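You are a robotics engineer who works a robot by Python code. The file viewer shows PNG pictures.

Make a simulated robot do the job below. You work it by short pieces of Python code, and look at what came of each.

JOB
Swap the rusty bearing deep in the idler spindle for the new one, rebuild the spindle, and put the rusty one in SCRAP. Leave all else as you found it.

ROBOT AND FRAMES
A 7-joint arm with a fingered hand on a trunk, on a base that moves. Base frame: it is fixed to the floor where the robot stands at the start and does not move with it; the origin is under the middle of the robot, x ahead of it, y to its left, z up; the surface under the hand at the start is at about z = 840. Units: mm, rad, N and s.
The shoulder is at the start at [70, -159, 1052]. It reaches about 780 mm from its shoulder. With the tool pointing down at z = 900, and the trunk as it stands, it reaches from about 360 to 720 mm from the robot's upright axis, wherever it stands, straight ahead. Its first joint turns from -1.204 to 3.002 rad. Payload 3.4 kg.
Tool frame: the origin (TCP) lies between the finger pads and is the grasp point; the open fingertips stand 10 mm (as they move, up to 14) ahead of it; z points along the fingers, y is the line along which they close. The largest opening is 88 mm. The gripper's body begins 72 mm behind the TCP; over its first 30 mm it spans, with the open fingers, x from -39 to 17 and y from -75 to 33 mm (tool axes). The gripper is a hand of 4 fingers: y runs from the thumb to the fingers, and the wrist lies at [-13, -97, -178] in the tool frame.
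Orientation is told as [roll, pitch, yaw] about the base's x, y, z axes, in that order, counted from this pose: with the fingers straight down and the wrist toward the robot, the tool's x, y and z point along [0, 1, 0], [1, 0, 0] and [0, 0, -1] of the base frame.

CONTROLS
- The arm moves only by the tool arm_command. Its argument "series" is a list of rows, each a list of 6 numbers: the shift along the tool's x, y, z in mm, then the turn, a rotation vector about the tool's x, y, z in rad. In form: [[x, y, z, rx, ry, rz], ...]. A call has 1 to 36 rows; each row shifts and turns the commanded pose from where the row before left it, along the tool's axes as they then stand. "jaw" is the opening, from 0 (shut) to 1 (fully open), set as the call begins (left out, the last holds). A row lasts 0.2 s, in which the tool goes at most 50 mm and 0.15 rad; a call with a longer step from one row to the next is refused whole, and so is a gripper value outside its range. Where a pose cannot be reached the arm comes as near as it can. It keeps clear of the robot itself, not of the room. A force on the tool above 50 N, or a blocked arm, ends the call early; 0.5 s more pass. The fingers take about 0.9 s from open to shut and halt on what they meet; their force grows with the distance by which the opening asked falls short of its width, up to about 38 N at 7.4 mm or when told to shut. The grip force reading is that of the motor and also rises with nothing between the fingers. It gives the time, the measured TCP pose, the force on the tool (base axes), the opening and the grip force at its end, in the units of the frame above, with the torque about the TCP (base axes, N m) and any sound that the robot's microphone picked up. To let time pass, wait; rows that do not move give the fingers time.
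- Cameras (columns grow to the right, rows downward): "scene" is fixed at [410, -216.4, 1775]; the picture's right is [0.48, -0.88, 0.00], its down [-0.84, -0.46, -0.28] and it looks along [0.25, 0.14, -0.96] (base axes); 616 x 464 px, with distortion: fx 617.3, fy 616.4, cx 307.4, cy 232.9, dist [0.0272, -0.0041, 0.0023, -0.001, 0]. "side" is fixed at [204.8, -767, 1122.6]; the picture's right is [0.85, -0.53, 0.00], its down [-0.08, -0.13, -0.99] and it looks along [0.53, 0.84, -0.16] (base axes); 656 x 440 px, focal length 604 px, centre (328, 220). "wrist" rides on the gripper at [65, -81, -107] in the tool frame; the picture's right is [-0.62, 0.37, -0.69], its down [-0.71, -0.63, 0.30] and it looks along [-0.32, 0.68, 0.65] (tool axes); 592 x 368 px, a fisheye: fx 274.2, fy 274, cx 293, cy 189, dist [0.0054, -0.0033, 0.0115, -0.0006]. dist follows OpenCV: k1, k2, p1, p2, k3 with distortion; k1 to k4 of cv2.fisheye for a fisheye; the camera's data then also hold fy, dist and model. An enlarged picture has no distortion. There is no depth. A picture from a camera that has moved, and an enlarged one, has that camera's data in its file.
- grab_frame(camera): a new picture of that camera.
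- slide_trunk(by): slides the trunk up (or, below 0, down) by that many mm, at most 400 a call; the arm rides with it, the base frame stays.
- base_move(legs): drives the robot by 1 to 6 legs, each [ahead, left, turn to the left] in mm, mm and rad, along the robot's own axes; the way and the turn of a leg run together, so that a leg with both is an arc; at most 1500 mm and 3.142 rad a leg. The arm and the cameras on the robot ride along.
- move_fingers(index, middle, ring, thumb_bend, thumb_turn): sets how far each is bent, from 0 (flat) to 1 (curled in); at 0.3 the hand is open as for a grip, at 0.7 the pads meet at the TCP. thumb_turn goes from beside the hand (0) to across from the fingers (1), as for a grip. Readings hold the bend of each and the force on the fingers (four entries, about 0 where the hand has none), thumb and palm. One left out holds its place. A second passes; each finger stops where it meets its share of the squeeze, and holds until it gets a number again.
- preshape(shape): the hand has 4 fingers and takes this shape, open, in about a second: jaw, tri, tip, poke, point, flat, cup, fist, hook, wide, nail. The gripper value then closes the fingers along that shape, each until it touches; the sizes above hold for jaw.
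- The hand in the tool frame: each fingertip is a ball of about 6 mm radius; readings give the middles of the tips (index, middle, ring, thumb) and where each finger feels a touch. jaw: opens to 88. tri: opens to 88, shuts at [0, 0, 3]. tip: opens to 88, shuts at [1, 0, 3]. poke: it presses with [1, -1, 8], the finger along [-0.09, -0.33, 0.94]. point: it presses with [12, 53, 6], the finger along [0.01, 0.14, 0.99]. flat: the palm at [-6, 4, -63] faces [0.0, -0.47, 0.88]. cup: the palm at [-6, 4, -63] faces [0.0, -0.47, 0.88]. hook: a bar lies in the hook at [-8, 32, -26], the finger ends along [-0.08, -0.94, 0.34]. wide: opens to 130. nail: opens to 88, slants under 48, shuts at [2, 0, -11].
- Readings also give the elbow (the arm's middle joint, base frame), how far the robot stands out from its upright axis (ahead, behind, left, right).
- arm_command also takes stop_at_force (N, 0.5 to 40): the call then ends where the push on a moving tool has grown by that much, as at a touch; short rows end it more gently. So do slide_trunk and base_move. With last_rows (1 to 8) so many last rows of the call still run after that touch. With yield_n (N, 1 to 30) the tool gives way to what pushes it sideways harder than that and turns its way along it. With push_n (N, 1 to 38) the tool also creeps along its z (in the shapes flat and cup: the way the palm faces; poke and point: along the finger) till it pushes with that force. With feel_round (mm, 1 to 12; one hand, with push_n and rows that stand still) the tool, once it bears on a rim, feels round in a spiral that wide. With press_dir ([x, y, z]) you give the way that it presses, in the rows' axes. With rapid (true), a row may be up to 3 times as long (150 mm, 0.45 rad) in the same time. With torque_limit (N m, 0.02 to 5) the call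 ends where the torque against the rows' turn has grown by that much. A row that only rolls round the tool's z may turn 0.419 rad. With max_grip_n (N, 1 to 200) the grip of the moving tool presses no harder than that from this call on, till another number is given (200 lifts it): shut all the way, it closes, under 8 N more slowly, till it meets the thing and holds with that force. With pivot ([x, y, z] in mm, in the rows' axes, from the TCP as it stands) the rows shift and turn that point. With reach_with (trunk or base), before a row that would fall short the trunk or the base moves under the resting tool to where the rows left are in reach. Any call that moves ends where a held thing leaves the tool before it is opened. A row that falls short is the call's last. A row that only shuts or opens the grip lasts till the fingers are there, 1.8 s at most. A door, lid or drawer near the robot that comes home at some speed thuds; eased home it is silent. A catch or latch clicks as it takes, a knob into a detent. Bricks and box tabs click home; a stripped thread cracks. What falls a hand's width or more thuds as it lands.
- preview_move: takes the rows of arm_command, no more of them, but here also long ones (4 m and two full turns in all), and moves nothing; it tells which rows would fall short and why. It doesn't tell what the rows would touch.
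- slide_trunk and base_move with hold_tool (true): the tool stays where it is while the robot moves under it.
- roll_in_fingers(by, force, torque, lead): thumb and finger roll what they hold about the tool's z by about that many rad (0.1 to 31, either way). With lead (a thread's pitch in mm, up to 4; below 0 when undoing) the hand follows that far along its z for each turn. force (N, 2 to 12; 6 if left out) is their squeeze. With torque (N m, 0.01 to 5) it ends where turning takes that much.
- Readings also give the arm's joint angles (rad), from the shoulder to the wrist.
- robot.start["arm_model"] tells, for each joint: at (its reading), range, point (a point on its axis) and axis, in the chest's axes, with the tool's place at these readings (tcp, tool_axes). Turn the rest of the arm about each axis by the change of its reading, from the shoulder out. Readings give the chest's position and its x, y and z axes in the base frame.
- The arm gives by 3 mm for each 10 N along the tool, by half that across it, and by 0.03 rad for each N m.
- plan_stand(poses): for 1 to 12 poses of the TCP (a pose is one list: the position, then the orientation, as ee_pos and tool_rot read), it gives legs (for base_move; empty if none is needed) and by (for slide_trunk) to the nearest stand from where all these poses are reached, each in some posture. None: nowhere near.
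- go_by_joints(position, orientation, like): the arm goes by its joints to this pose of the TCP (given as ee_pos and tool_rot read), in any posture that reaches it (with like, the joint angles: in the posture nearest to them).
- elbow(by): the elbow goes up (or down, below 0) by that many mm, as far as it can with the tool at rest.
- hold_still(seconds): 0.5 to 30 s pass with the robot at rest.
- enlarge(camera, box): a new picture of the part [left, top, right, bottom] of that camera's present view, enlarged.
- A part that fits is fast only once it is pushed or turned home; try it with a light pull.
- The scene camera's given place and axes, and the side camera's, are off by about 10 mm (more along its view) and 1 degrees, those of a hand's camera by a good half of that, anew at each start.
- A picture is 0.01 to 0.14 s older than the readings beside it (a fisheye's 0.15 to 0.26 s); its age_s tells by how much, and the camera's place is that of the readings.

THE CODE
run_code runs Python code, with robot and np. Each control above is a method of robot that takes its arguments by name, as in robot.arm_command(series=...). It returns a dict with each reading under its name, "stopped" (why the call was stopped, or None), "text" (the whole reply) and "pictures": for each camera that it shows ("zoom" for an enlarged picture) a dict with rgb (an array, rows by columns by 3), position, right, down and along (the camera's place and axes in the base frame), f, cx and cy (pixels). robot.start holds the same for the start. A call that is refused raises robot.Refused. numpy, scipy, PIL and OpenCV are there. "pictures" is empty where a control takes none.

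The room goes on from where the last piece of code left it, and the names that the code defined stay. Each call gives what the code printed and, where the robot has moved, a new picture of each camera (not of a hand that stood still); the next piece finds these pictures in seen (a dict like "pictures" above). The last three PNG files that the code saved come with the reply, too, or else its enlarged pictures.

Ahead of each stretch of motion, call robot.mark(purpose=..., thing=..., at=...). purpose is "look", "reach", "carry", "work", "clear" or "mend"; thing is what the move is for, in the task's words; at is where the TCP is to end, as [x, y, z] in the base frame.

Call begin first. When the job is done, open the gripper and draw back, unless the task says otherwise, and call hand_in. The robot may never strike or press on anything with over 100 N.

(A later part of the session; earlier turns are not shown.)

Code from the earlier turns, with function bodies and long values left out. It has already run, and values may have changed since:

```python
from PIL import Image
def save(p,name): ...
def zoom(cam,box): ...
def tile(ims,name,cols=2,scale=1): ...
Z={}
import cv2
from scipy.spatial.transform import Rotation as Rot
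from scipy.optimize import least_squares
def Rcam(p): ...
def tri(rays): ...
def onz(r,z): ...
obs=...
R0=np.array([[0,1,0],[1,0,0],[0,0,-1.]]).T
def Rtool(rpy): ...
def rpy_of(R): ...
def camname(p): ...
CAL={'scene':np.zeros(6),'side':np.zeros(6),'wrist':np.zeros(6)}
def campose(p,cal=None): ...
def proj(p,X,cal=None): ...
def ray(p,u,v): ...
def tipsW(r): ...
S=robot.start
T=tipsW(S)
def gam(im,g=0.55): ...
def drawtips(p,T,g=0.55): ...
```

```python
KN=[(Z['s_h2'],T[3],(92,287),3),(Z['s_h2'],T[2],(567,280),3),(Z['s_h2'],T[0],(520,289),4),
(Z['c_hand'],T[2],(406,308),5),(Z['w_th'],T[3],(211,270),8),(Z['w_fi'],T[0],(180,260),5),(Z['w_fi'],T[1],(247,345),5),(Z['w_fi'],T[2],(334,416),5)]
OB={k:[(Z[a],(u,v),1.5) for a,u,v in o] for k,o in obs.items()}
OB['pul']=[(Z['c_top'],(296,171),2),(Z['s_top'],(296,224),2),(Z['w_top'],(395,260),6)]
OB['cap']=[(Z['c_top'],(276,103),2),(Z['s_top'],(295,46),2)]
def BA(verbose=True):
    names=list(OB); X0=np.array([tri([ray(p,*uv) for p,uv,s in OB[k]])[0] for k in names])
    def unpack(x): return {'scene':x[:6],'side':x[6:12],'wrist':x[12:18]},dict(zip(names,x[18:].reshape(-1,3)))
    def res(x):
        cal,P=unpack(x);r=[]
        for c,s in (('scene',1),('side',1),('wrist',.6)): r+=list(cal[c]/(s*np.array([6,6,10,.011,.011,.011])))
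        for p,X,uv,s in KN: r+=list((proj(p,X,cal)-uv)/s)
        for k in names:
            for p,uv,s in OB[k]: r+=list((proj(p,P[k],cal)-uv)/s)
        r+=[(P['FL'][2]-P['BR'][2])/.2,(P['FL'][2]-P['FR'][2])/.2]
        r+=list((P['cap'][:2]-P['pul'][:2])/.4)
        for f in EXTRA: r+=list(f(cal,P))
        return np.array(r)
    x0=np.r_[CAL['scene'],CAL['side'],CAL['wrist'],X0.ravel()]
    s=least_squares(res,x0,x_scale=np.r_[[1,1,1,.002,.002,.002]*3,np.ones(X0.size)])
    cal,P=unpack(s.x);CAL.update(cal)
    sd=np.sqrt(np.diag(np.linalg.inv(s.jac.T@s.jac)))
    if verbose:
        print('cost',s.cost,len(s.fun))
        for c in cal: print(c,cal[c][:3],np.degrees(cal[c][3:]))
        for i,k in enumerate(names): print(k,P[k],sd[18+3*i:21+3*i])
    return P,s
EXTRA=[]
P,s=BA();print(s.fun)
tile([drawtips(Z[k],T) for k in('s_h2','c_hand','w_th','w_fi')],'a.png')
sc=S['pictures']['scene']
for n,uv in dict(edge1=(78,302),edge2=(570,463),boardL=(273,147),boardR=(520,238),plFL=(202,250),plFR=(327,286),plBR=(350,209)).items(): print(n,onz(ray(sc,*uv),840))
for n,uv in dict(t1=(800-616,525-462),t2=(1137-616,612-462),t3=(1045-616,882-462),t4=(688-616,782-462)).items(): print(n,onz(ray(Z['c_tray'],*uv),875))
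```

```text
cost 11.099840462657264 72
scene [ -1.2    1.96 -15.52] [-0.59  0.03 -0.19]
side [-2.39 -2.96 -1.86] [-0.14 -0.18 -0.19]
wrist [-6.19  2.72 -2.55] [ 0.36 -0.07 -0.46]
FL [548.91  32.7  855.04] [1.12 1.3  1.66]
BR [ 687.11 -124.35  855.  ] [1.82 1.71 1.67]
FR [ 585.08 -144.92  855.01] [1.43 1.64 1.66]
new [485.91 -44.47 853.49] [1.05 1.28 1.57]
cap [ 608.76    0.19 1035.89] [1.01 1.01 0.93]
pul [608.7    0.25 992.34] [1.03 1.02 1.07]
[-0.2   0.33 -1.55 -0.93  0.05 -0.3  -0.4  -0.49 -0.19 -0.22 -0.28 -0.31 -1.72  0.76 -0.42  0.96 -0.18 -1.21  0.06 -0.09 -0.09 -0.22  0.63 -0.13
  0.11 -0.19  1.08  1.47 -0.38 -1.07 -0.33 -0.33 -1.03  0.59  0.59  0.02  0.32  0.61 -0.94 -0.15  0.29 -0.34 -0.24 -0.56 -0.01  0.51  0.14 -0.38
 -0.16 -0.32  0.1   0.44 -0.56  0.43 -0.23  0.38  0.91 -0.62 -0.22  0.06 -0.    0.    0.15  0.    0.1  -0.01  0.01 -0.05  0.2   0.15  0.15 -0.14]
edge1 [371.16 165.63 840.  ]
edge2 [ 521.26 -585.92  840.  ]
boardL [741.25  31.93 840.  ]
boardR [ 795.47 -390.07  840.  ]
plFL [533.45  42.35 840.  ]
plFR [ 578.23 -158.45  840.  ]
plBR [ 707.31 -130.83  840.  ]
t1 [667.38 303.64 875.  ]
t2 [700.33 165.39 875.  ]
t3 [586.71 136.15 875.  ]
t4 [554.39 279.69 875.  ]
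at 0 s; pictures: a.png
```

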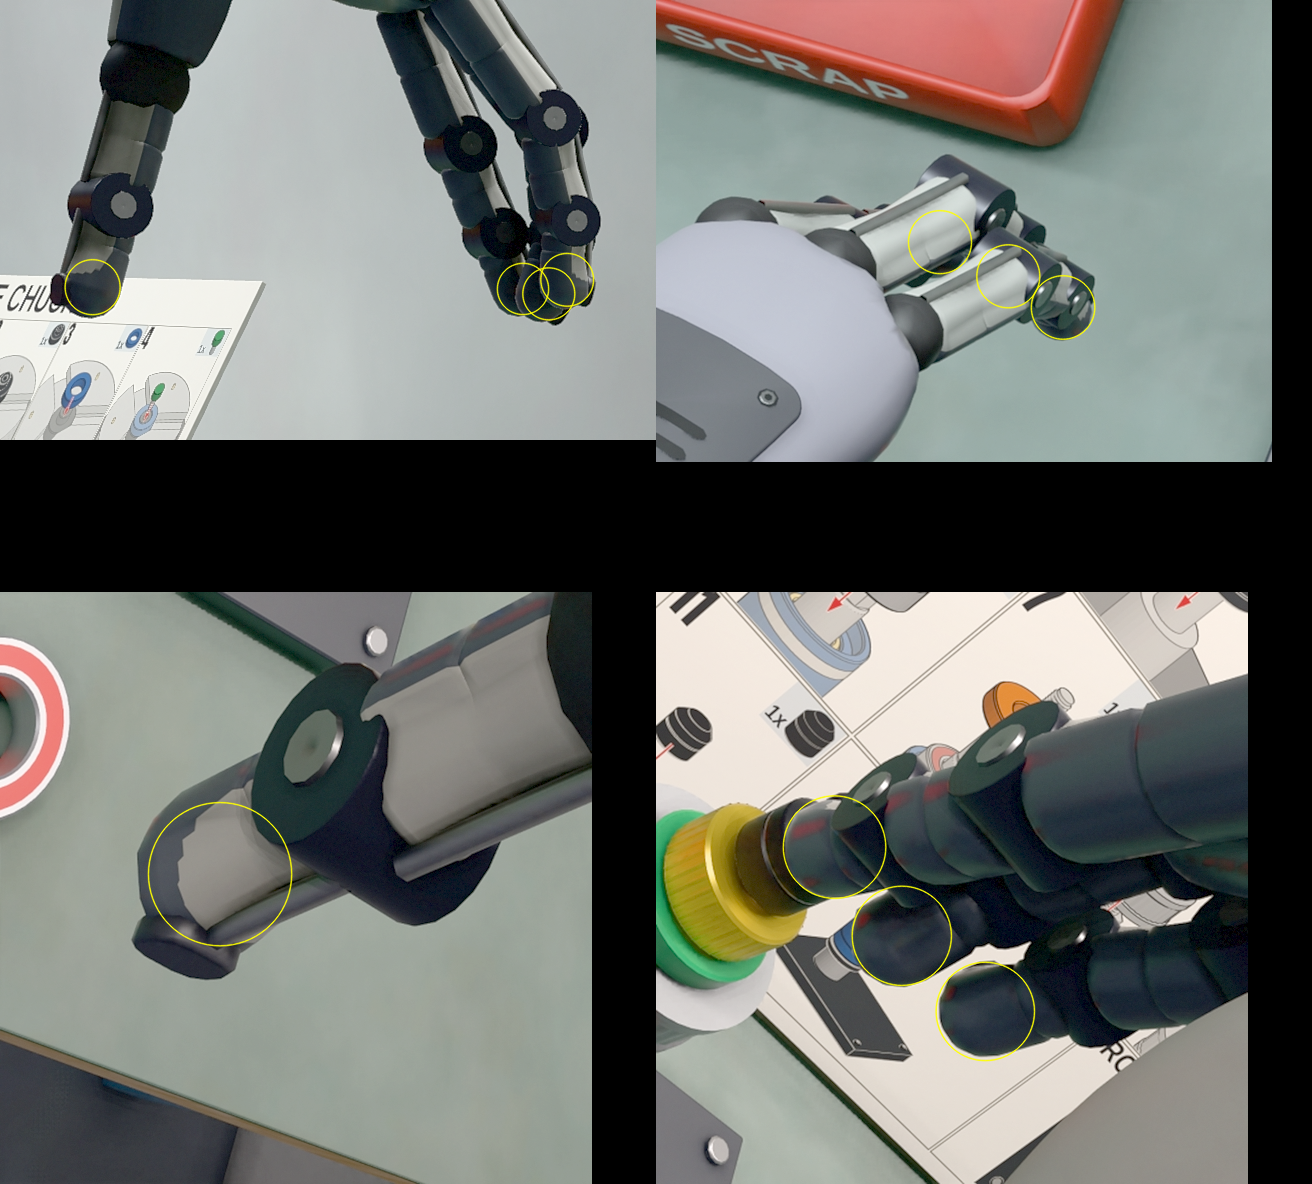

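```python
AX=np.array([608.7,0.2])
def zfront(p,u,v,r,ax=None):
    ax=AX if ax is None else ax
    o,d=ray(p,u,v); D=np.linalg.norm(ax-o[:2])-r
    return o[2]+d[2]*D/np.linalg.norm(d[:2])
def dia(p,u1,u2,v,ax=None):
    ax=AX if ax is None else ax
    out=[]
    for u in(u1,u2):
        o,d=ray(p,u,v);n=np.array([d[1],-d[0]]);n/=np.linalg.norm(n);out.append((o[:2]-ax)@n)
    return round(out[1]-out[0],1),round((out[1]+out[0])/2,2)
def big(p,box,sc=3,g=0.6,step=20):
    im=gam(p['rgb'],g)[box[1]:box[3],box[0]:box[2]]
    im=cv2.resize(im,None,fx=sc,fy=sc,interpolation=cv2.INTER_CUBIC)
    for u in range((box[0]//step+1)*step,box[2],step):
        x=int((u-box[0]+.5)*sc);cv2.line(im,(x,0),(x,8),(255,255,0),1);cv2.putText(im,str(u),(x-12,20),0,.35,(255,255,0),1)
    for v in range((box[1]//step+1)*step,box[3],step):
        y=int((v-box[1]+.5)*sc);cv2.line(im,(0,y),(8,y),(255,255,0),1);cv2.putText(im,str(v),(10,y+4),0,.35,(255,255,0),1)
    return im
def circ(im,p,c,r,col=(255,0,255),sc=1,off=(0,0),dots=True):
    a=np.linspace(0,2*np.pi,73);X=np.c_[c[0]+r*np.cos(a),c[1]+r*np.sin(a),np.full(73,c[2])]
    uv=(proj(p,X)-off+.5)*sc-.5
    if dots:
        for q in uv: cv2.circle(im,(int(round(q[0])),int(round(q[1]))),1,col,-1)
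    else: cv2.polylines(im,[(uv*16).astype(np.int32)],True,col,1,cv2.LINE_AA,4)
p=Z['s_top']
for n,a in dict(cap=(250,341,100),nut=(228,363,160),green=(213,378,205),pul=(176,416,230),orange=(190,403,335),brg=(200,393,365),hous=(178,415,400)).items(): print(n,dia(p,*a))
for n,(v,r) in dict(cap_top=(49,7),cap_sh=(67,11),cap_gr=(87,11),cap_bot=(123,11),nut_top=(141,16),nut_bot=(195,16),gr_top=(202,20),gr_bot=(232,20),pul_top=(241,29),pul_fl=(257,29),pul_fl2=(317,29),pul_bot=(332,29),or_bot=(361,26),h_top=(398,29)).items(): print(n,round(zfront(p,295,v,r),1))
p=Z['s_mid']
print('hous',dia(p,836-656,1071-656,200),'blk',dia(p,837-656,1071-656,270),'collar',dia(p,867-656,1043-656,340))
for n,(v,r) in dict(line=(215,29),h_bot=(269,29),blk_top=(277,29),blk_bot=(307,29),collar_bot=(400,21.5)).items(): print(n,round(zfront(p,298,v,r),1))
p=Z['s_new'];nb=P['new'][:2]
print(dia(p,186,401,220,nb),dia(p,235,353,187,nb),zfront(p,293,221,22.5,nb),zfront(p,293,286,23,nb))
Image.fromarray(big(Z['s_top'],(150,20,440,440),3)).save('a.png')
Image.fromarray(big(Z['s_mid'],(150,0,440,440),3)).save('b.png')
```

```text
cap (np.float64(22.0), np.float64(0.07))
nut (np.float64(32.7), np.float64(-0.04))
green (np.float64(40.1), np.float64(-0.13))
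pul (np.float64(58.3), np.float64(-0.02))
orange (np.float64(52.0), np.float64(-0.13))
brg (np.float64(47.2), np.float64(-0.21))
hous (np.float64(58.0), np.float64(-0.26))
cap_top 1035.9
cap_sh 1032.0
cap_gr 1027.2
cap_bot 1018.5
nut_top 1014.8
nut_bot 1001.8
gr_top 1000.7
gr_bot 993.5
pul_top 992.7
pul_fl 988.9
pul_fl2 974.5
pul_bot 970.9
or_bot 963.4
h_top 955.0
hous (np.float64(58.1), np.float64(-0.44)) blk (np.float64(58.0), np.float64(-0.47)) collar (np.float64(43.8), np.float64(-0.4))
line 902.3
h_bot 889.0
blk_top 887.0
blk_bot 879.5
collar_bot 853.9
(np.float64(46.9), np.float64(0.13)) (np.float64(25.7), np.float64(0.34)) 853.8646745526705 839.388318048155
at 0 s; pictures: a.png, b.png
```

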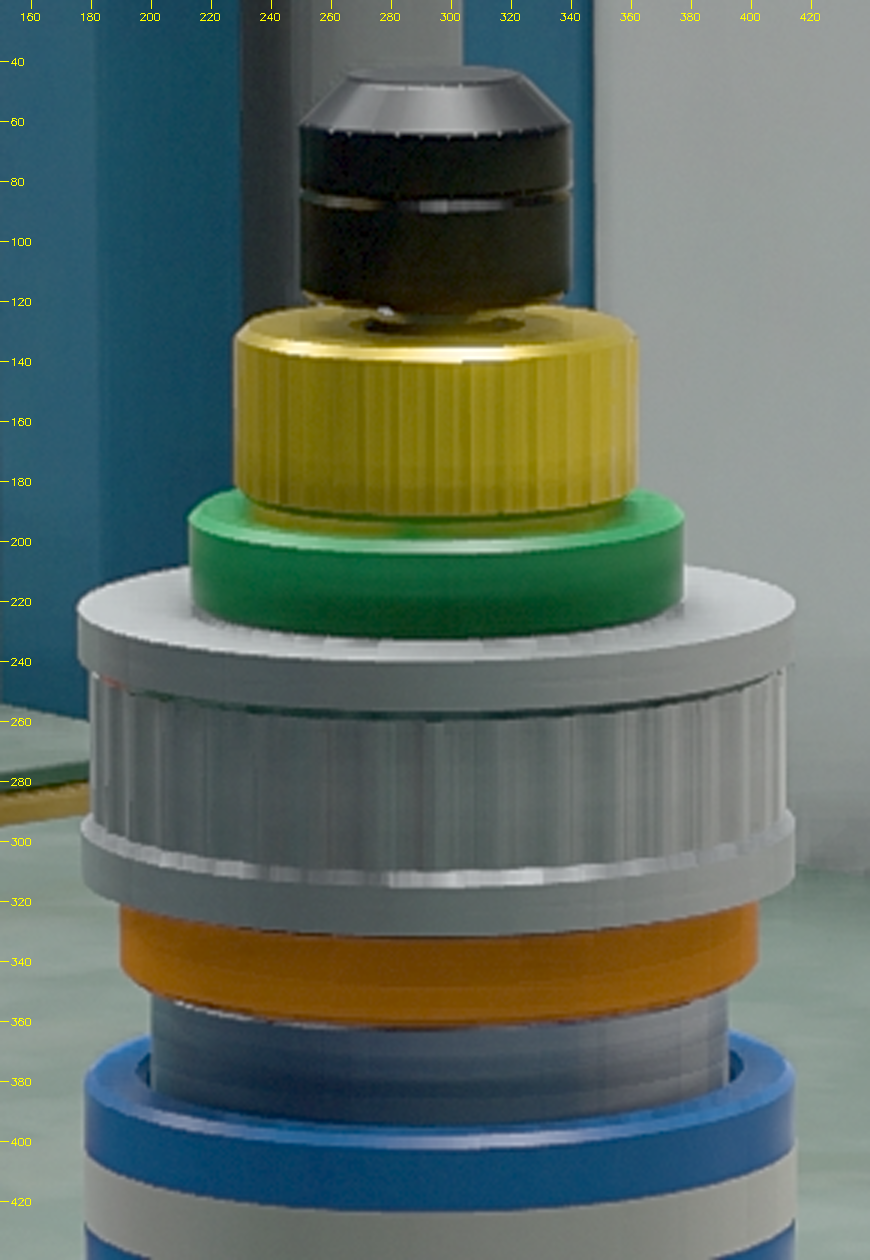

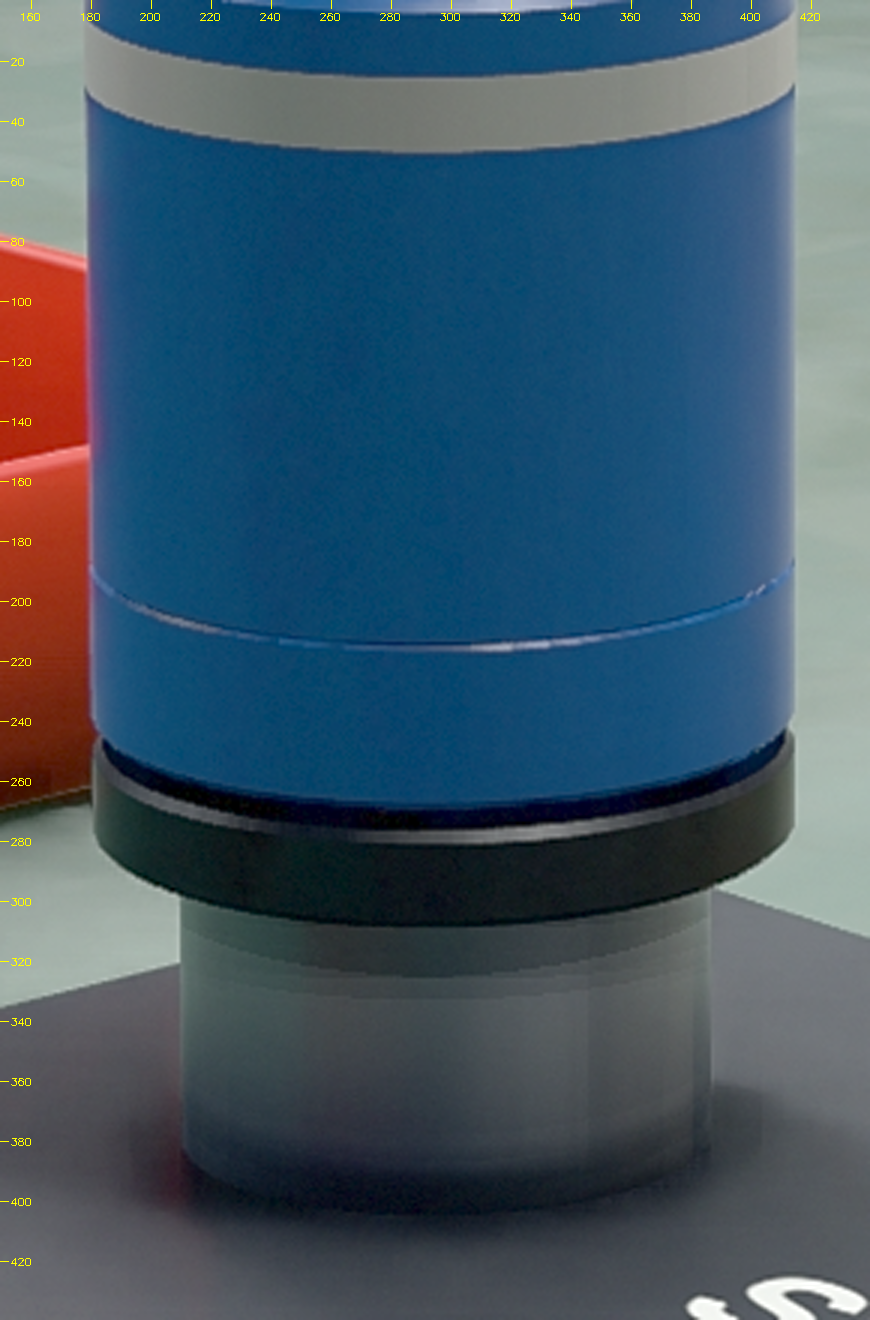

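```python
from scipy.spatial.transform import Slerp
from scipy.interpolate import CubicSpline
LAST={'r':robot.start}; LOG=[]
def show(r,full=False):
    LAST['r']=r; LOG.append({k:v for k,v in r.items() if k!='pictures'})
    if full: print(r['text']); return r
    known=('time','ee_pos','tool_rot','contact_force','moment','opening','grasp_force','shape','bend','finger forces','fingertips','joint angles','elbow','trunk travel','robot x','stands out','chest ')
    print(f"t{r['time']} pos{r['ee_pos']} rot{r['tool_rot']} F{r['contact_force']} M{r['moment']} open{r['opening']} g{r['grasp_force']} ff{r['finger forces']} stop:{r['stopped']}")
    for l in r['text'].split('\n'):
        if l.strip() and not l.startswith(known): print('   |',l)
    return r
def cur(): r=LAST['r']; return np.array(r['ee_pos'],float),Rtool(r['tool_rot'])
def rows_from(poses,p0=None,Rr=None):
    if p0 is None: p0,Rr=cur()
    rows=[]
    for p,R in poses:
        rows.append(list(Rr.T@(p-p0))+list(Rot.from_matrix(Rr.T@R).as_rotvec())); p0,Rr=p,R
    return [[float(x) for x in r] for r in rows]
def path(wps,R1=None,v=30,w=0.11,rad=25,rs=(0,1),start=None,nmin=2):
    # rounded polyline through wps with eased speed; the turn is spread over the share rs of the way
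    p0,Ra=start if start is not None else cur(); R1=Ra if R1 is None else R1
    W=[p0]+[np.array(x,float) for x in wps]; pts=[W[0]]
    for i in range(1,len(W)-1):
        a,b,c=W[i-1:i+2];la,lb=np.linalg.norm(b-a),np.linalg.norm(c-b)
        ri=rad[i-1] if np.ndim(rad) else rad
        q0=b-(b-a)/max(la,1e-6)*min(ri,la*(.5 if i>1 else 1));q1=b+(c-b)/max(lb,1e-6)*min(ri,lb*(.5 if i<len(W)-2 else 1))
        for t in np.linspace(0,1,12): pts.append((1-t)**2*q0+2*t*(1-t)*b+t*t*q1)
    pts.append(W[-1]);pts=np.array(pts);s=np.r_[0,np.cumsum(np.linalg.norm(np.diff(pts,axis=0),axis=1))];L=s[-1]
    rv=Rot.from_matrix(R1@Ra.T).as_rotvec();ang=np.linalg.norm(rv)
    n=nmin
    while True:
        t=np.arange(1,n+1)/n; e=0.25*t+0.75*(t*t*(3-2*t))
        f=np.clip((e-rs[0])/(rs[1]-rs[0]),0,1)
        if np.diff(np.r_[0,e]).max()*L<=v and np.diff(np.r_[0,f]).max()*ang<=w: break
        n+=1
    return [(np.array([np.interp(x*L,s,pts[:,k]) for k in range(3)]),Rot.from_rotvec(rv*y).as_matrix()@Ra) for x,y in zip(e,f)]
def go(wps,R1=None,v=40,w=0.13,rad=25,rs=(0,1),hold=0,nmin=2,**kw):
    rows=rows_from(path(wps,R1,v,w,rad,rs,nmin=nmin))+[[0]*6]*hold
    assert len(rows)<=36,len(rows)
    return show(robot.arm_command(series=rows,**kw))
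def zat(cam,X,half,ref=None):
    # enlarged picture round a base-frame point; half = half width in the camera's own pixels
    p=ref or robot.grab_frame(camera=cam)['pictures'][cam]
    u,v=proj(p,np.array(X,float));H,W=p['rgb'].shape[:2];hv=half*(1 if cam=='wrist' else H/W)
    u=np.clip(u,half,W-half);v=np.clip(v,hv,H-hv)
    return zoom(cam,[int(u-half),int(v-hv),int(u+half),int(v+hv)])
robot.mark(purpose='reach',thing='black cap',at=[608.7,0.2,1028])
r=show(robot.preshape(shape='tip'),True)
r=go([[600,2,1095],[608.7,0.2,1062]],Rtool([0,0,0]),jaw=0.5)
print(r['fingertips'],r['bend'],r['joint angles'])
Z['w2']=zat('wrist',[608.7,0,1020],70);Z['s2']=zat('side',[608.7,0,1050],75);Z['w2b']=zat('wrist',[590,-20,855],90)
T2=tipsW(r)
tile([drawtips(Z['w2'],T2),drawtips(Z['s2'],T2),Z['w2b']['rgb']],'a.png')
```

```text
time: 0.9
ee_pos: [455.5, 39.6, 1119.4]
tool_rot: [0.001, 0.001, 0.0]
contact_force: [0.0, 0.1, 0.9]
moment: [0.0, -0.02, 0.0]
opening: 88.0
grasp_force: 0.1
shape: tip
bend: [0.31, 0.9, 0.93, 0.33, 0.97]
finger forces: [0.0, 0.0, 0.0, 0.0, 0.0, 0.0]
fingertips: [[-0.4, 49.1, 2.3], [-8.3, -3.7, -35.1], [-20.5, -6.1, -43.2], [0.3, -50.4, 1.6]]
joint angles: [2.585, 0.354, 1.204, 1.691, 1.897, 1.311, -1.911]
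elbow: [223.2, -230.4, 1274.8]
trunk travel left (down, up): [-675.0, 165.0]
robot x, y, heading: [-0.2, 0.2, 0.002]
stands out: [513.0, 225.0, 226.0, 299.0]
chest position: [0.2, -0.3, 1053.0]
chest axes: [[1.0, 0.0, -0.0004], [0.0, 1.0, 0.0007], [0.0004, -0.0007, 1.0]]
t3.6 pos[607.7, 0.9, 1061.6] rot[0.001, 0.001, 0.0] F[0.7, 0.4, 0.2] M[-0.02, -0.01, -0.01] open42.2 g0.0 ff[0.0, 0.0, 0.0, 0.0, 0.0, 0.1] stop:None
   | joints allow a turn about the tool's z of: [1.047, -0.524]
[[-0.1, 28.0, 3.4], [-6.7, -2.9, -40.2], [-21.7, -6.1, -45.4], [-1.0, -28.7, 2.8]] [0.5, 0.93, 0.95, 0.5, 1.0] [2.257, 0.264, 1.101, 1.225, 1.777, 1.154, -2.231]
at 4 s; pictures: scene, wrist, side, a.png
```

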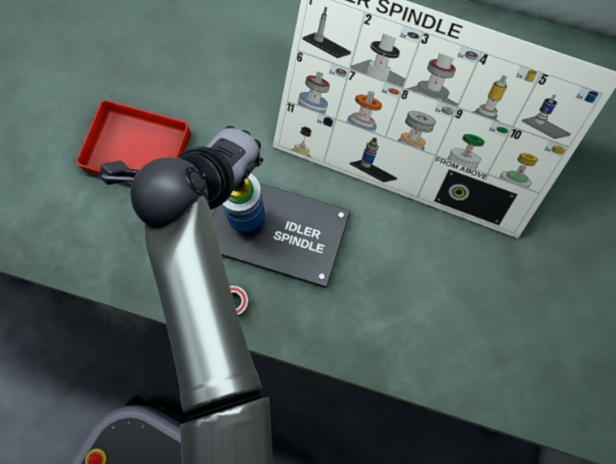

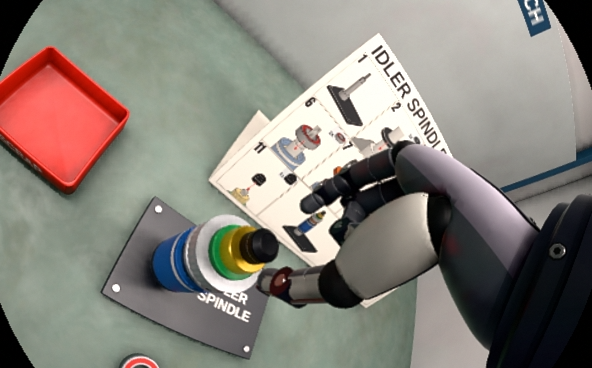

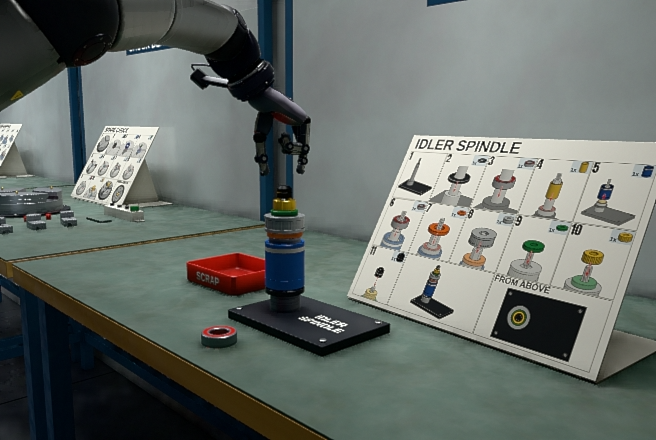

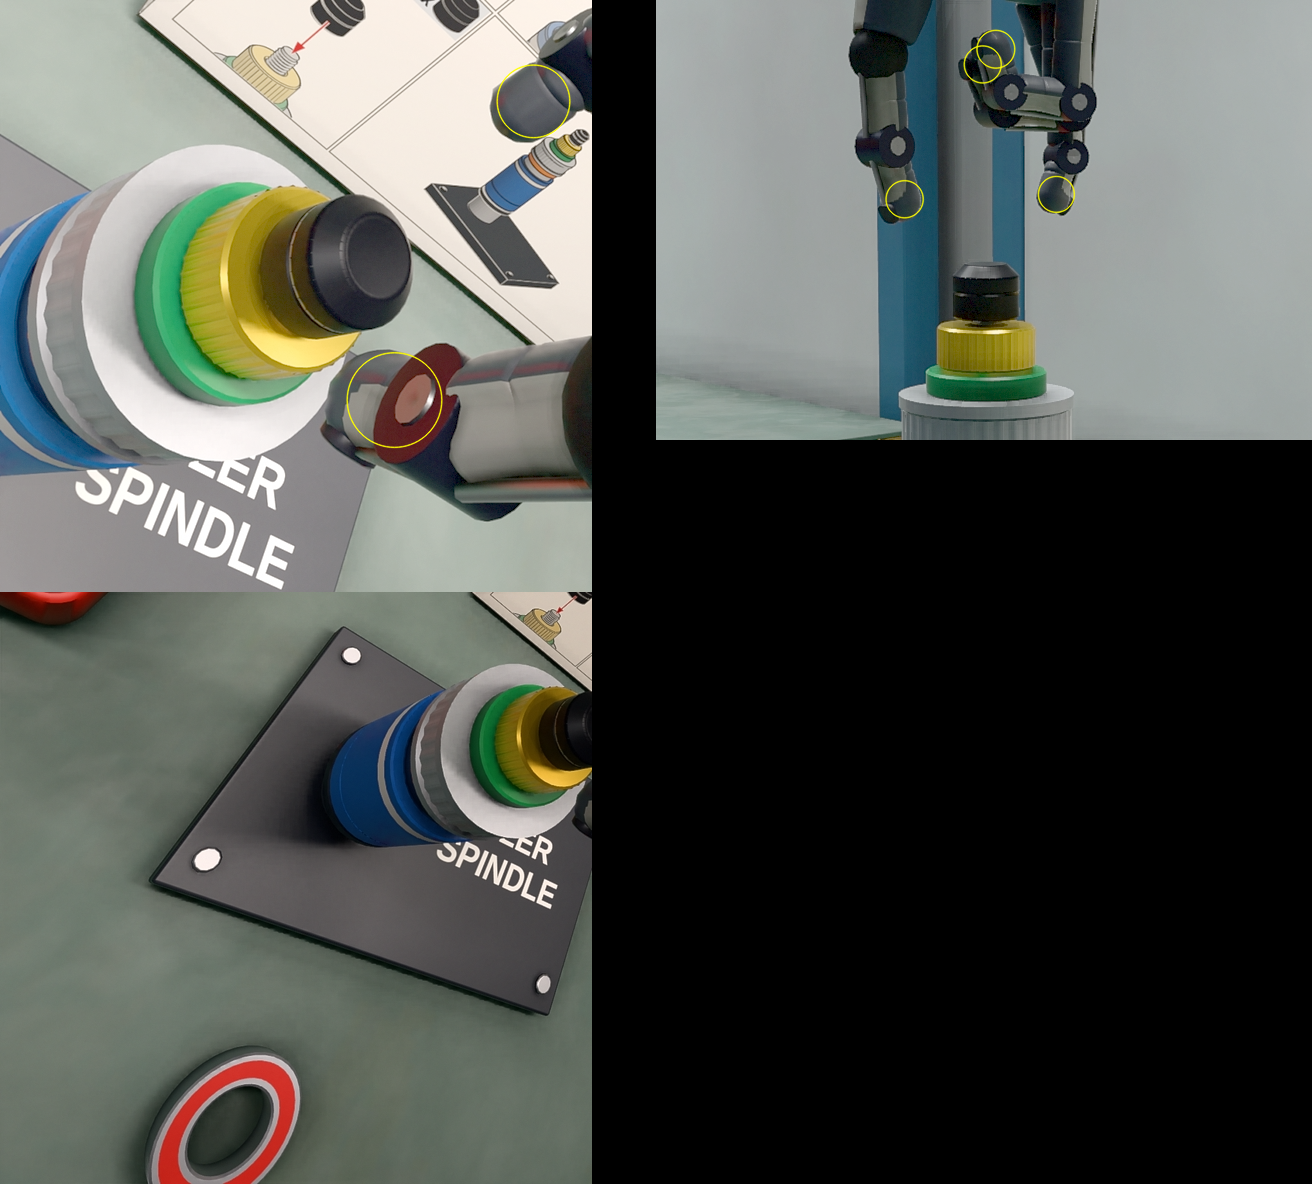

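```python
Z['w2c']=zat('wrist',[608.7,0,1030],46);Z['s2c']=zat('side',[608.7,0,1055],55)
def blob(p,uv,rad=14,thr=None):
    im=p['rgb'].astype(float).mean(2);u,v=int(uv[0]),int(uv[1]);w=im[v-rad:v+rad+1,u-rad:u+rad+1]
    t=thr or (w.max()+np.percentile(w,10))/2;m=w>t;yy,xx=np.nonzero(m);return (u-rad+xx.mean(),v-rad+yy.mean())
OB['FL'].append((Z['w2b'],blob(Z['w2b'],(207,267),20),1.5))
OB['FR'].append((Z['w2b'],blob(Z['w2b'],(543,392),14),1.5))
OB['BL']=[(Z['w2b'],blob(Z['w2b'],(351,63),14),1.5),(Z['w_pl'],(229,107),1.5)]
OB['cap'].append((Z['w2'],(374,257),2))
OB['new'].append((Z['w2b'],(231,538),4))
KN+=[(Z['s2'],T2[0],(1055-656,196),3),(Z['s2'],T2[3],(903-656,201),3)]
EXTRA=[lambda cal,P:[(P['FL'][2]-P['BL'][2])/.2]]
P,s=BA();print(s.fun)
AX=P['cap'][:2]*.5+P['pul'][:2]*.5;zc=P['cap'][2]
ims=[]
for k in('w2','w2c','s2c'):
    im=drawtips(Z[k],T2)
    for dz,rr in((0,6.5),(-4,11),(-18,11),(-22,16.3),(-35.5,20),(-43.2,29)): circ(im,Z[k],[*AX,zc+dz],rr)
    ims.append(im)
tile(ims,'a.png')
```

```text
cost 15.091718346345974 89
scene [ -1.76   0.95 -12.05] [-0.69  0.02 -0.24]
side [-2.92 -3.24  1.37] [-0.13 -0.2  -0.13]
wrist [-5.72  2.56 -1.32] [ 0.28 -0.16 -0.64]
FL [547.93  32.25 856.15] [0.73 0.97 0.96]
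BR [ 685.71 -123.93  856.09] [1.02 1.12 0.98]
FR [ 584.15 -144.4   856.11] [0.84 1.15 0.97]
new [485.43 -44.66 854.82] [0.75 1.06 0.9 ]
cap [ 607.8     0.05 1036.03] [0.46 0.47 0.56]
pul [607.77   0.09 992.83] [0.51 0.56 0.72]
BL [649.54  52.95 856.16] [1.04 0.98 0.98]
[-0.29  0.16 -1.2  -1.09  0.03 -0.37 -0.49 -0.54  0.14 -0.21 -0.32 -0.21 -1.59  0.71 -0.22  0.74 -0.43 -1.7  -0.38  0.16  0.1  -0.15  0.73 -0.05
  0.05 -0.56  0.1   2.2  -0.44 -1.29 -0.34 -0.39 -0.97  0.69  0.99 -0.57  0.9  -0.54  0.5   0.14  0.05  0.88 -1.12 -0.13  0.37 -0.23  0.32 -0.38
 -0.34 -0.72  0.17  0.58  0.   -0.37 -0.32 -0.38 -0.19  0.57  0.73 -0.15 -0.43  0.4  -0.12  0.27  0.65 -0.55  0.02  0.13 -0.23  0.28 -0.34  0.37
  0.39 -0.3   0.17 -0.08 -0.07  0.03  0.12  0.04  0.6  -0.1  -0.72  0.16  0.28  0.22  0.08 -0.1  -0.06]
at 4 s; pictures: a.png
```

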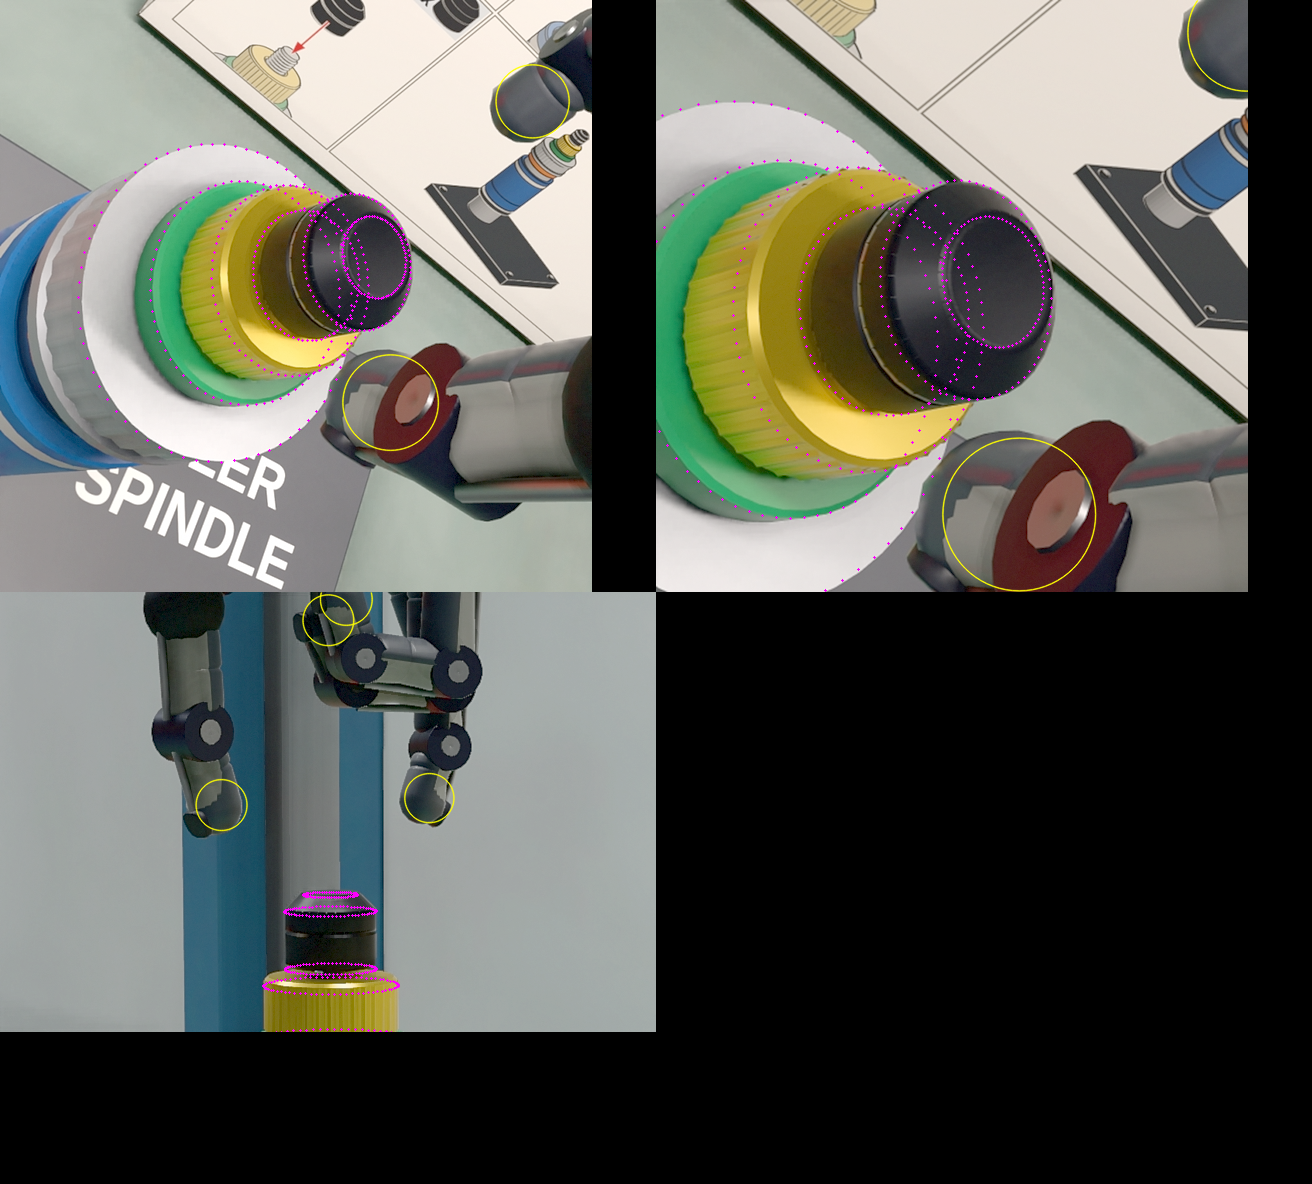

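```python
RD=Rtool([0,0,0])
r=go([[607.8,0.3,1028.5]],RD,v=15,jaw=0.42)
r=show(robot.arm_command(series=[[0]*6],jaw=0,max_grip_n=14),True)
def look(X,hs=55,hw=60,name='a.png',circles=(),tips=False,g=0.7):
    a=zat('side',X,hs);b=zat('wrist',X,hw);ims=[]
    for p in(a,b):
        im=drawtips(p,tipsW(LAST['r']),g) if tips else gam(p['rgb'],g).copy()
        for c,rr in circles: circ(im,p,c,rr)
        ims.append(im)
    tile(ims,name);return a,b
a,b=look([*AX,1025],tips=True)
```

```text
t4.7 pos[609.5, 0.1, 1029.2] rot[0.001, 0.0, 0.0] F[-0.3, 0.3, -0.5] M[0.02, -0.03, -0.02] open37.4 g0.0 ff[0.0, 0.0, 0.0, 0.1, 0.0, 0.0] stop:None
   | joints allow a turn about the tool's z of: [1.222, -0.524]
time: 6.5
ee_pos: [609.2, -0.3, 1028.8]
tool_rot: [0.001, 0.001, 0.0]
contact_force: [-0.4, -1.4, -0.1]
mean force: [-0.12, -0.28, 0.0]
moment: [0.0, -0.01, -0.04]
opening: 19.7
grasp_force: 14.5
shape: tip
bend: [0.62, 0.97, 0.98, 0.63, 1.0]
finger forces: [11.6, 0.0, 0.0, 0.0, 12.4, 0.1]
fingertips: [[1.4, 14.5, 2.9], [-6.5, -3.4, -43.9], [-20.6, -6.3, -50.2], [-0.5, -13.6, 1.6]]
touch: [[1.3, 11.7, 3.3], -, -, [0.0, -8.8, 2.5]]
joint angles: [2.227, 0.284, 1.066, 1.304, 1.726, 1.093, -2.162]
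elbow: [297.8, -214.7, 1209.5]
joints allow a turn about the tool's z of: [1.222, -0.524]
trunk travel left (down, up): [-675.0, 165.0]
robot x, y, heading: [-0.2, 0.2, 0.002]
stands out: [646.0, 225.0, 226.0, 290.0]
chest position: [0.7, -0.5, 1053.0]
chest axes: [[1.0, -0.0001, -0.0008], [0.0001, 1.0, 0.0009], [0.0008, -0.0009, 1.0]]
at 6 s; pictures: scene, wrist, side, a.png
```

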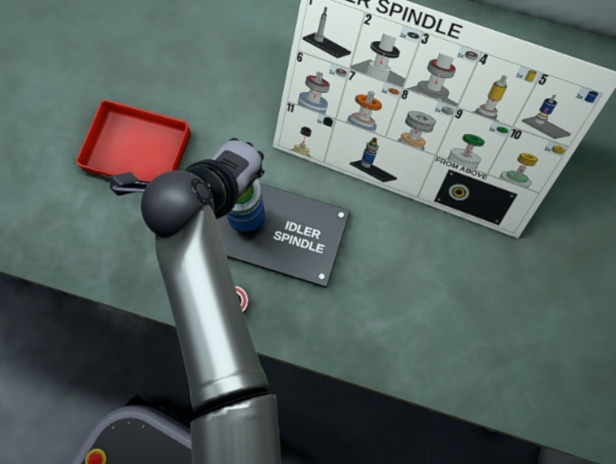

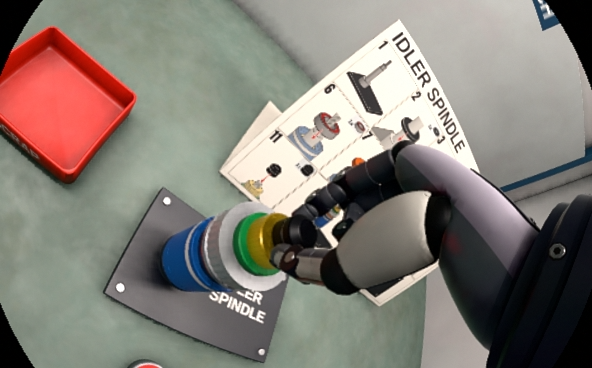

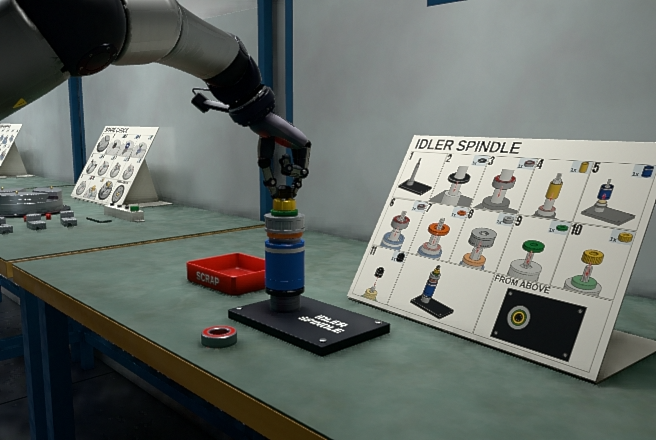

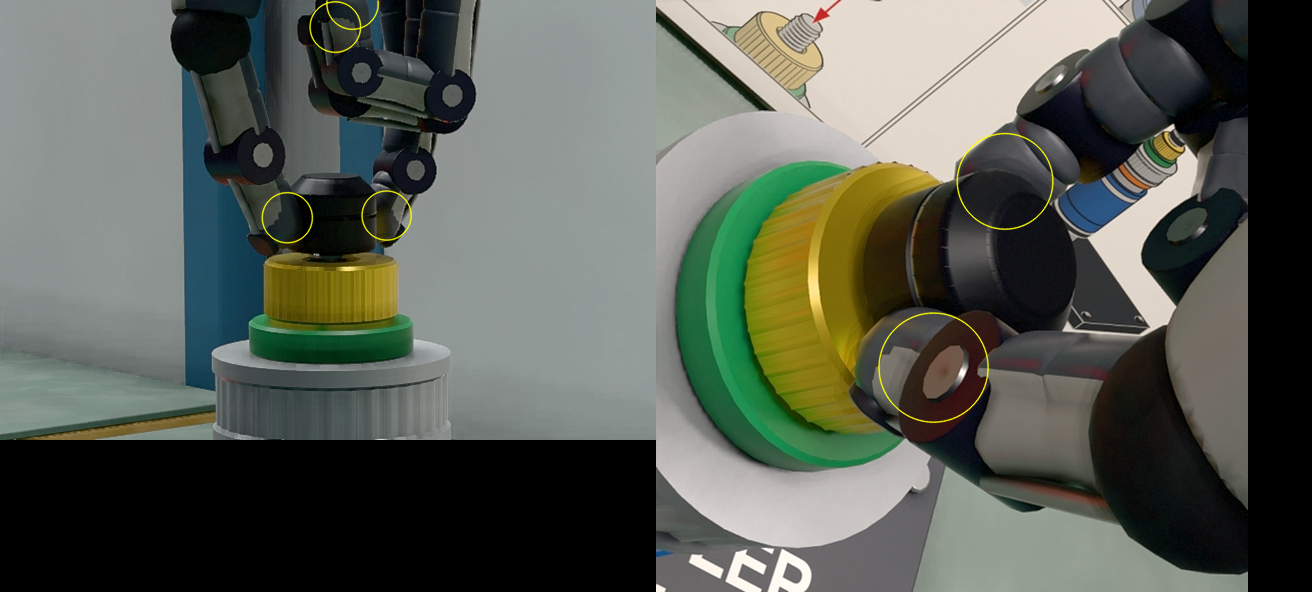

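```python
from scipy.ndimage import map_coordinates, gaussian_filter
def cpts(c,r,a,n=None):
    if n is None: return np.c_[c[0]+r*np.cos(a),c[1]+r*np.sin(a),np.full(len(a),c[2])]
    n=np.array(n)/np.linalg.norm(n);e1=np.array([1,0,0.])-n*n[0];e1/=np.linalg.norm(e1);e2=np.cross(n,e1)
    return np.array(c)+r*(np.cos(a)[:,None]*e1+np.sin(a)[:,None]*e2)
def edges(p,c,r,a0=0,a1=360,srch=10,N=60,n=None,thr=4):
    a=np.radians(np.linspace(a0,a1,N));uv=proj(p,cpts(c,r,a,n));t=proj(p,cpts(c,r,a+.01,n))-uv;t/=np.linalg.norm(t,axis=1)[:,None];nn=np.c_[t[:,1],-t[:,0]]
    im=gaussian_filter(p['rgb'].astype(float),(1,1,0));s=np.arange(-srch,srch+.01,.25);out=[]
    for q,m,ai in zip(uv,nn,a):
        xy=q+s[:,None]*m
        if xy.min()<1 or xy[:,0].max()>im.shape[1]-2 or xy[:,1].max()>im.shape[0]-2: continue
        pr=np.stack([map_coordinates(im[:,:,k],[xy[:,1],xy[:,0]],order=1) for k in range(3)],1)
        g=np.linalg.norm(pr[4:]-pr[:-4],axis=1);i=g.argmax()
        if g[i]>thr and 0<i<len(g)-1: out.append(xy[i+2])
    return np.array(out)
def cres(p,E,c,r,n=None,cal=None):
    o,R=campose(p,cal);d=np.c_[(E[:,0]-p['cx'])/p['f'],(E[:,1]-p['cy'])/p['f'],np.ones(len(E))]@R.T
    n=np.array([0,0,1.]) if n is None else np.array(n)/np.linalg.norm(n)
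    X=o+d*(((np.array(c)-o)@n)/(d@n))[:,None];v=X-c;rho=np.linalg.norm(v,axis=1)
    Y=np.array(c)+v/rho[:,None]*r;Y2=Y+np.cross(n,v/rho[:,None])*.1
    a=proj(p,Y,cal);t=proj(p,Y2,cal)-a;t/=np.linalg.norm(t,axis=1)[:,None]
    return (E-a)[:,0]*t[:,1]-(E-a)[:,1]*t[:,0]
def fitc(p,c,r,a0=0,a1=360,free='xy',srch=10,draw=None,it=3):
    x=np.r_[np.array(c,float),r];idx=['xyzr'.index(k) for k in free]
    for k in range(it):
        E=edges(p,x[:3],x[3],a0,a1,srch if k==0 else max(3,srch/(1+k)))
        def f(y): z=x.copy();z[idx]=y;return cres(p,E,z[:3],z[3])
        s=least_squares(f,x[idx],loss='cauchy',f_scale=.7);x[idx]=s.x
    if draw is not None:
        for q in E: cv2.circle(draw,(int(round(q[0])),int(round(q[1]))),1,(255,0,255),-1)
    return x,round(float(np.median(abs(s.fun))),2),len(E)
Z['w3']=b;Z['s3']=a
ims=[]
for k in('w2','w3'):
    im=Z[k]['rgb'].copy();print(k,fitc(Z[k],[*AX,992.8],29,free='xy',draw=im),fitc(Z[k],[*AX,992.8],29,free='xyz'));ims.append(im)
print(fitc(Z['c_top'],[*AX,992.8],29,free='xyr'))
tile(ims,'a.png')
```

```text
w2 (array([608.23,  -0.38, 992.8 ,  29.  ]), 0.43, 50) (array([608.46,  -0.57, 992.16,  29.  ]), 0.17, 50)
w3 (array([608.07,   0.44, 992.8 ,  29.  ]), 1.43, 10) (array([607.98,   0.53, 993.32,  29.  ]), 0.92, 11)
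(array([607.9 ,   0.34, 992.8 ,  29.06]), 0.15, 60)
at 6 s; pictures: a.png
```

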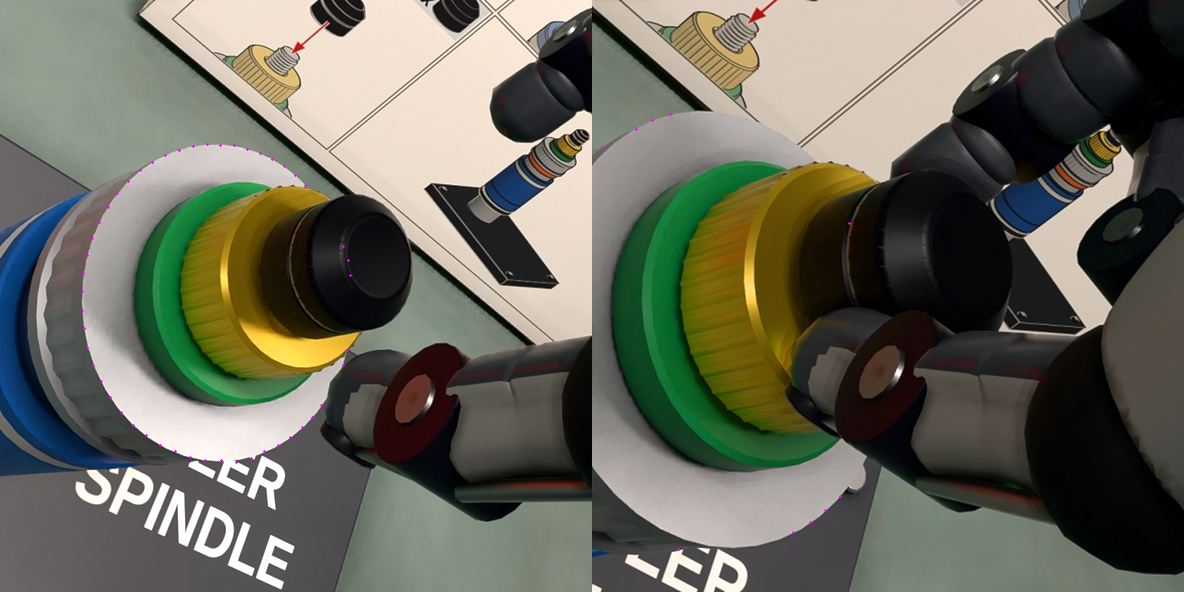

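```python
im=Z['w3']['rgb'].copy()
circ(im,Z['w3'],[*AX,992.8],29,(255,255,0))
print(fitc(Z['w3'],[*AX,992.8],29,free='xy',srch=22,draw=im),fitc(Z['w3'],[*AX,992.8],29,free='xyz',srch=22))
w=zat('wrist',[*AX,995],60);im2=w['rgb'].copy();print(w['position'],Z['w3']['position'],seen['wrist']['position'])
print(fitc(w,[*AX,992.8],29,free='xy',srch=22,draw=im2),fitc(w,[*AX,992.8],29,free='xyz',srch=22))
tile([im,im2],'a.png')
Image.fromarray(big(Z['s3'],(200,120,480,380),4)).save('b.png')
```

```text
(array([609.84,  -0.48, 992.8 ,  29.  ]), 0.29, 37) (array([609.87,  -0.51, 992.73,  29.  ]), 0.18, 35)
[ 528.1   64.1 1134.4] [ 528.1   64.1 1134.4] [ 528.1   64.1 1134.4]
(array([609.87,  -0.5 , 992.8 ,  29.  ]), 0.29, 51) (array([609.89,  -0.52, 992.75,  29.  ]), 0.29, 50)
at 6 s; pictures: a.png, b.png
```

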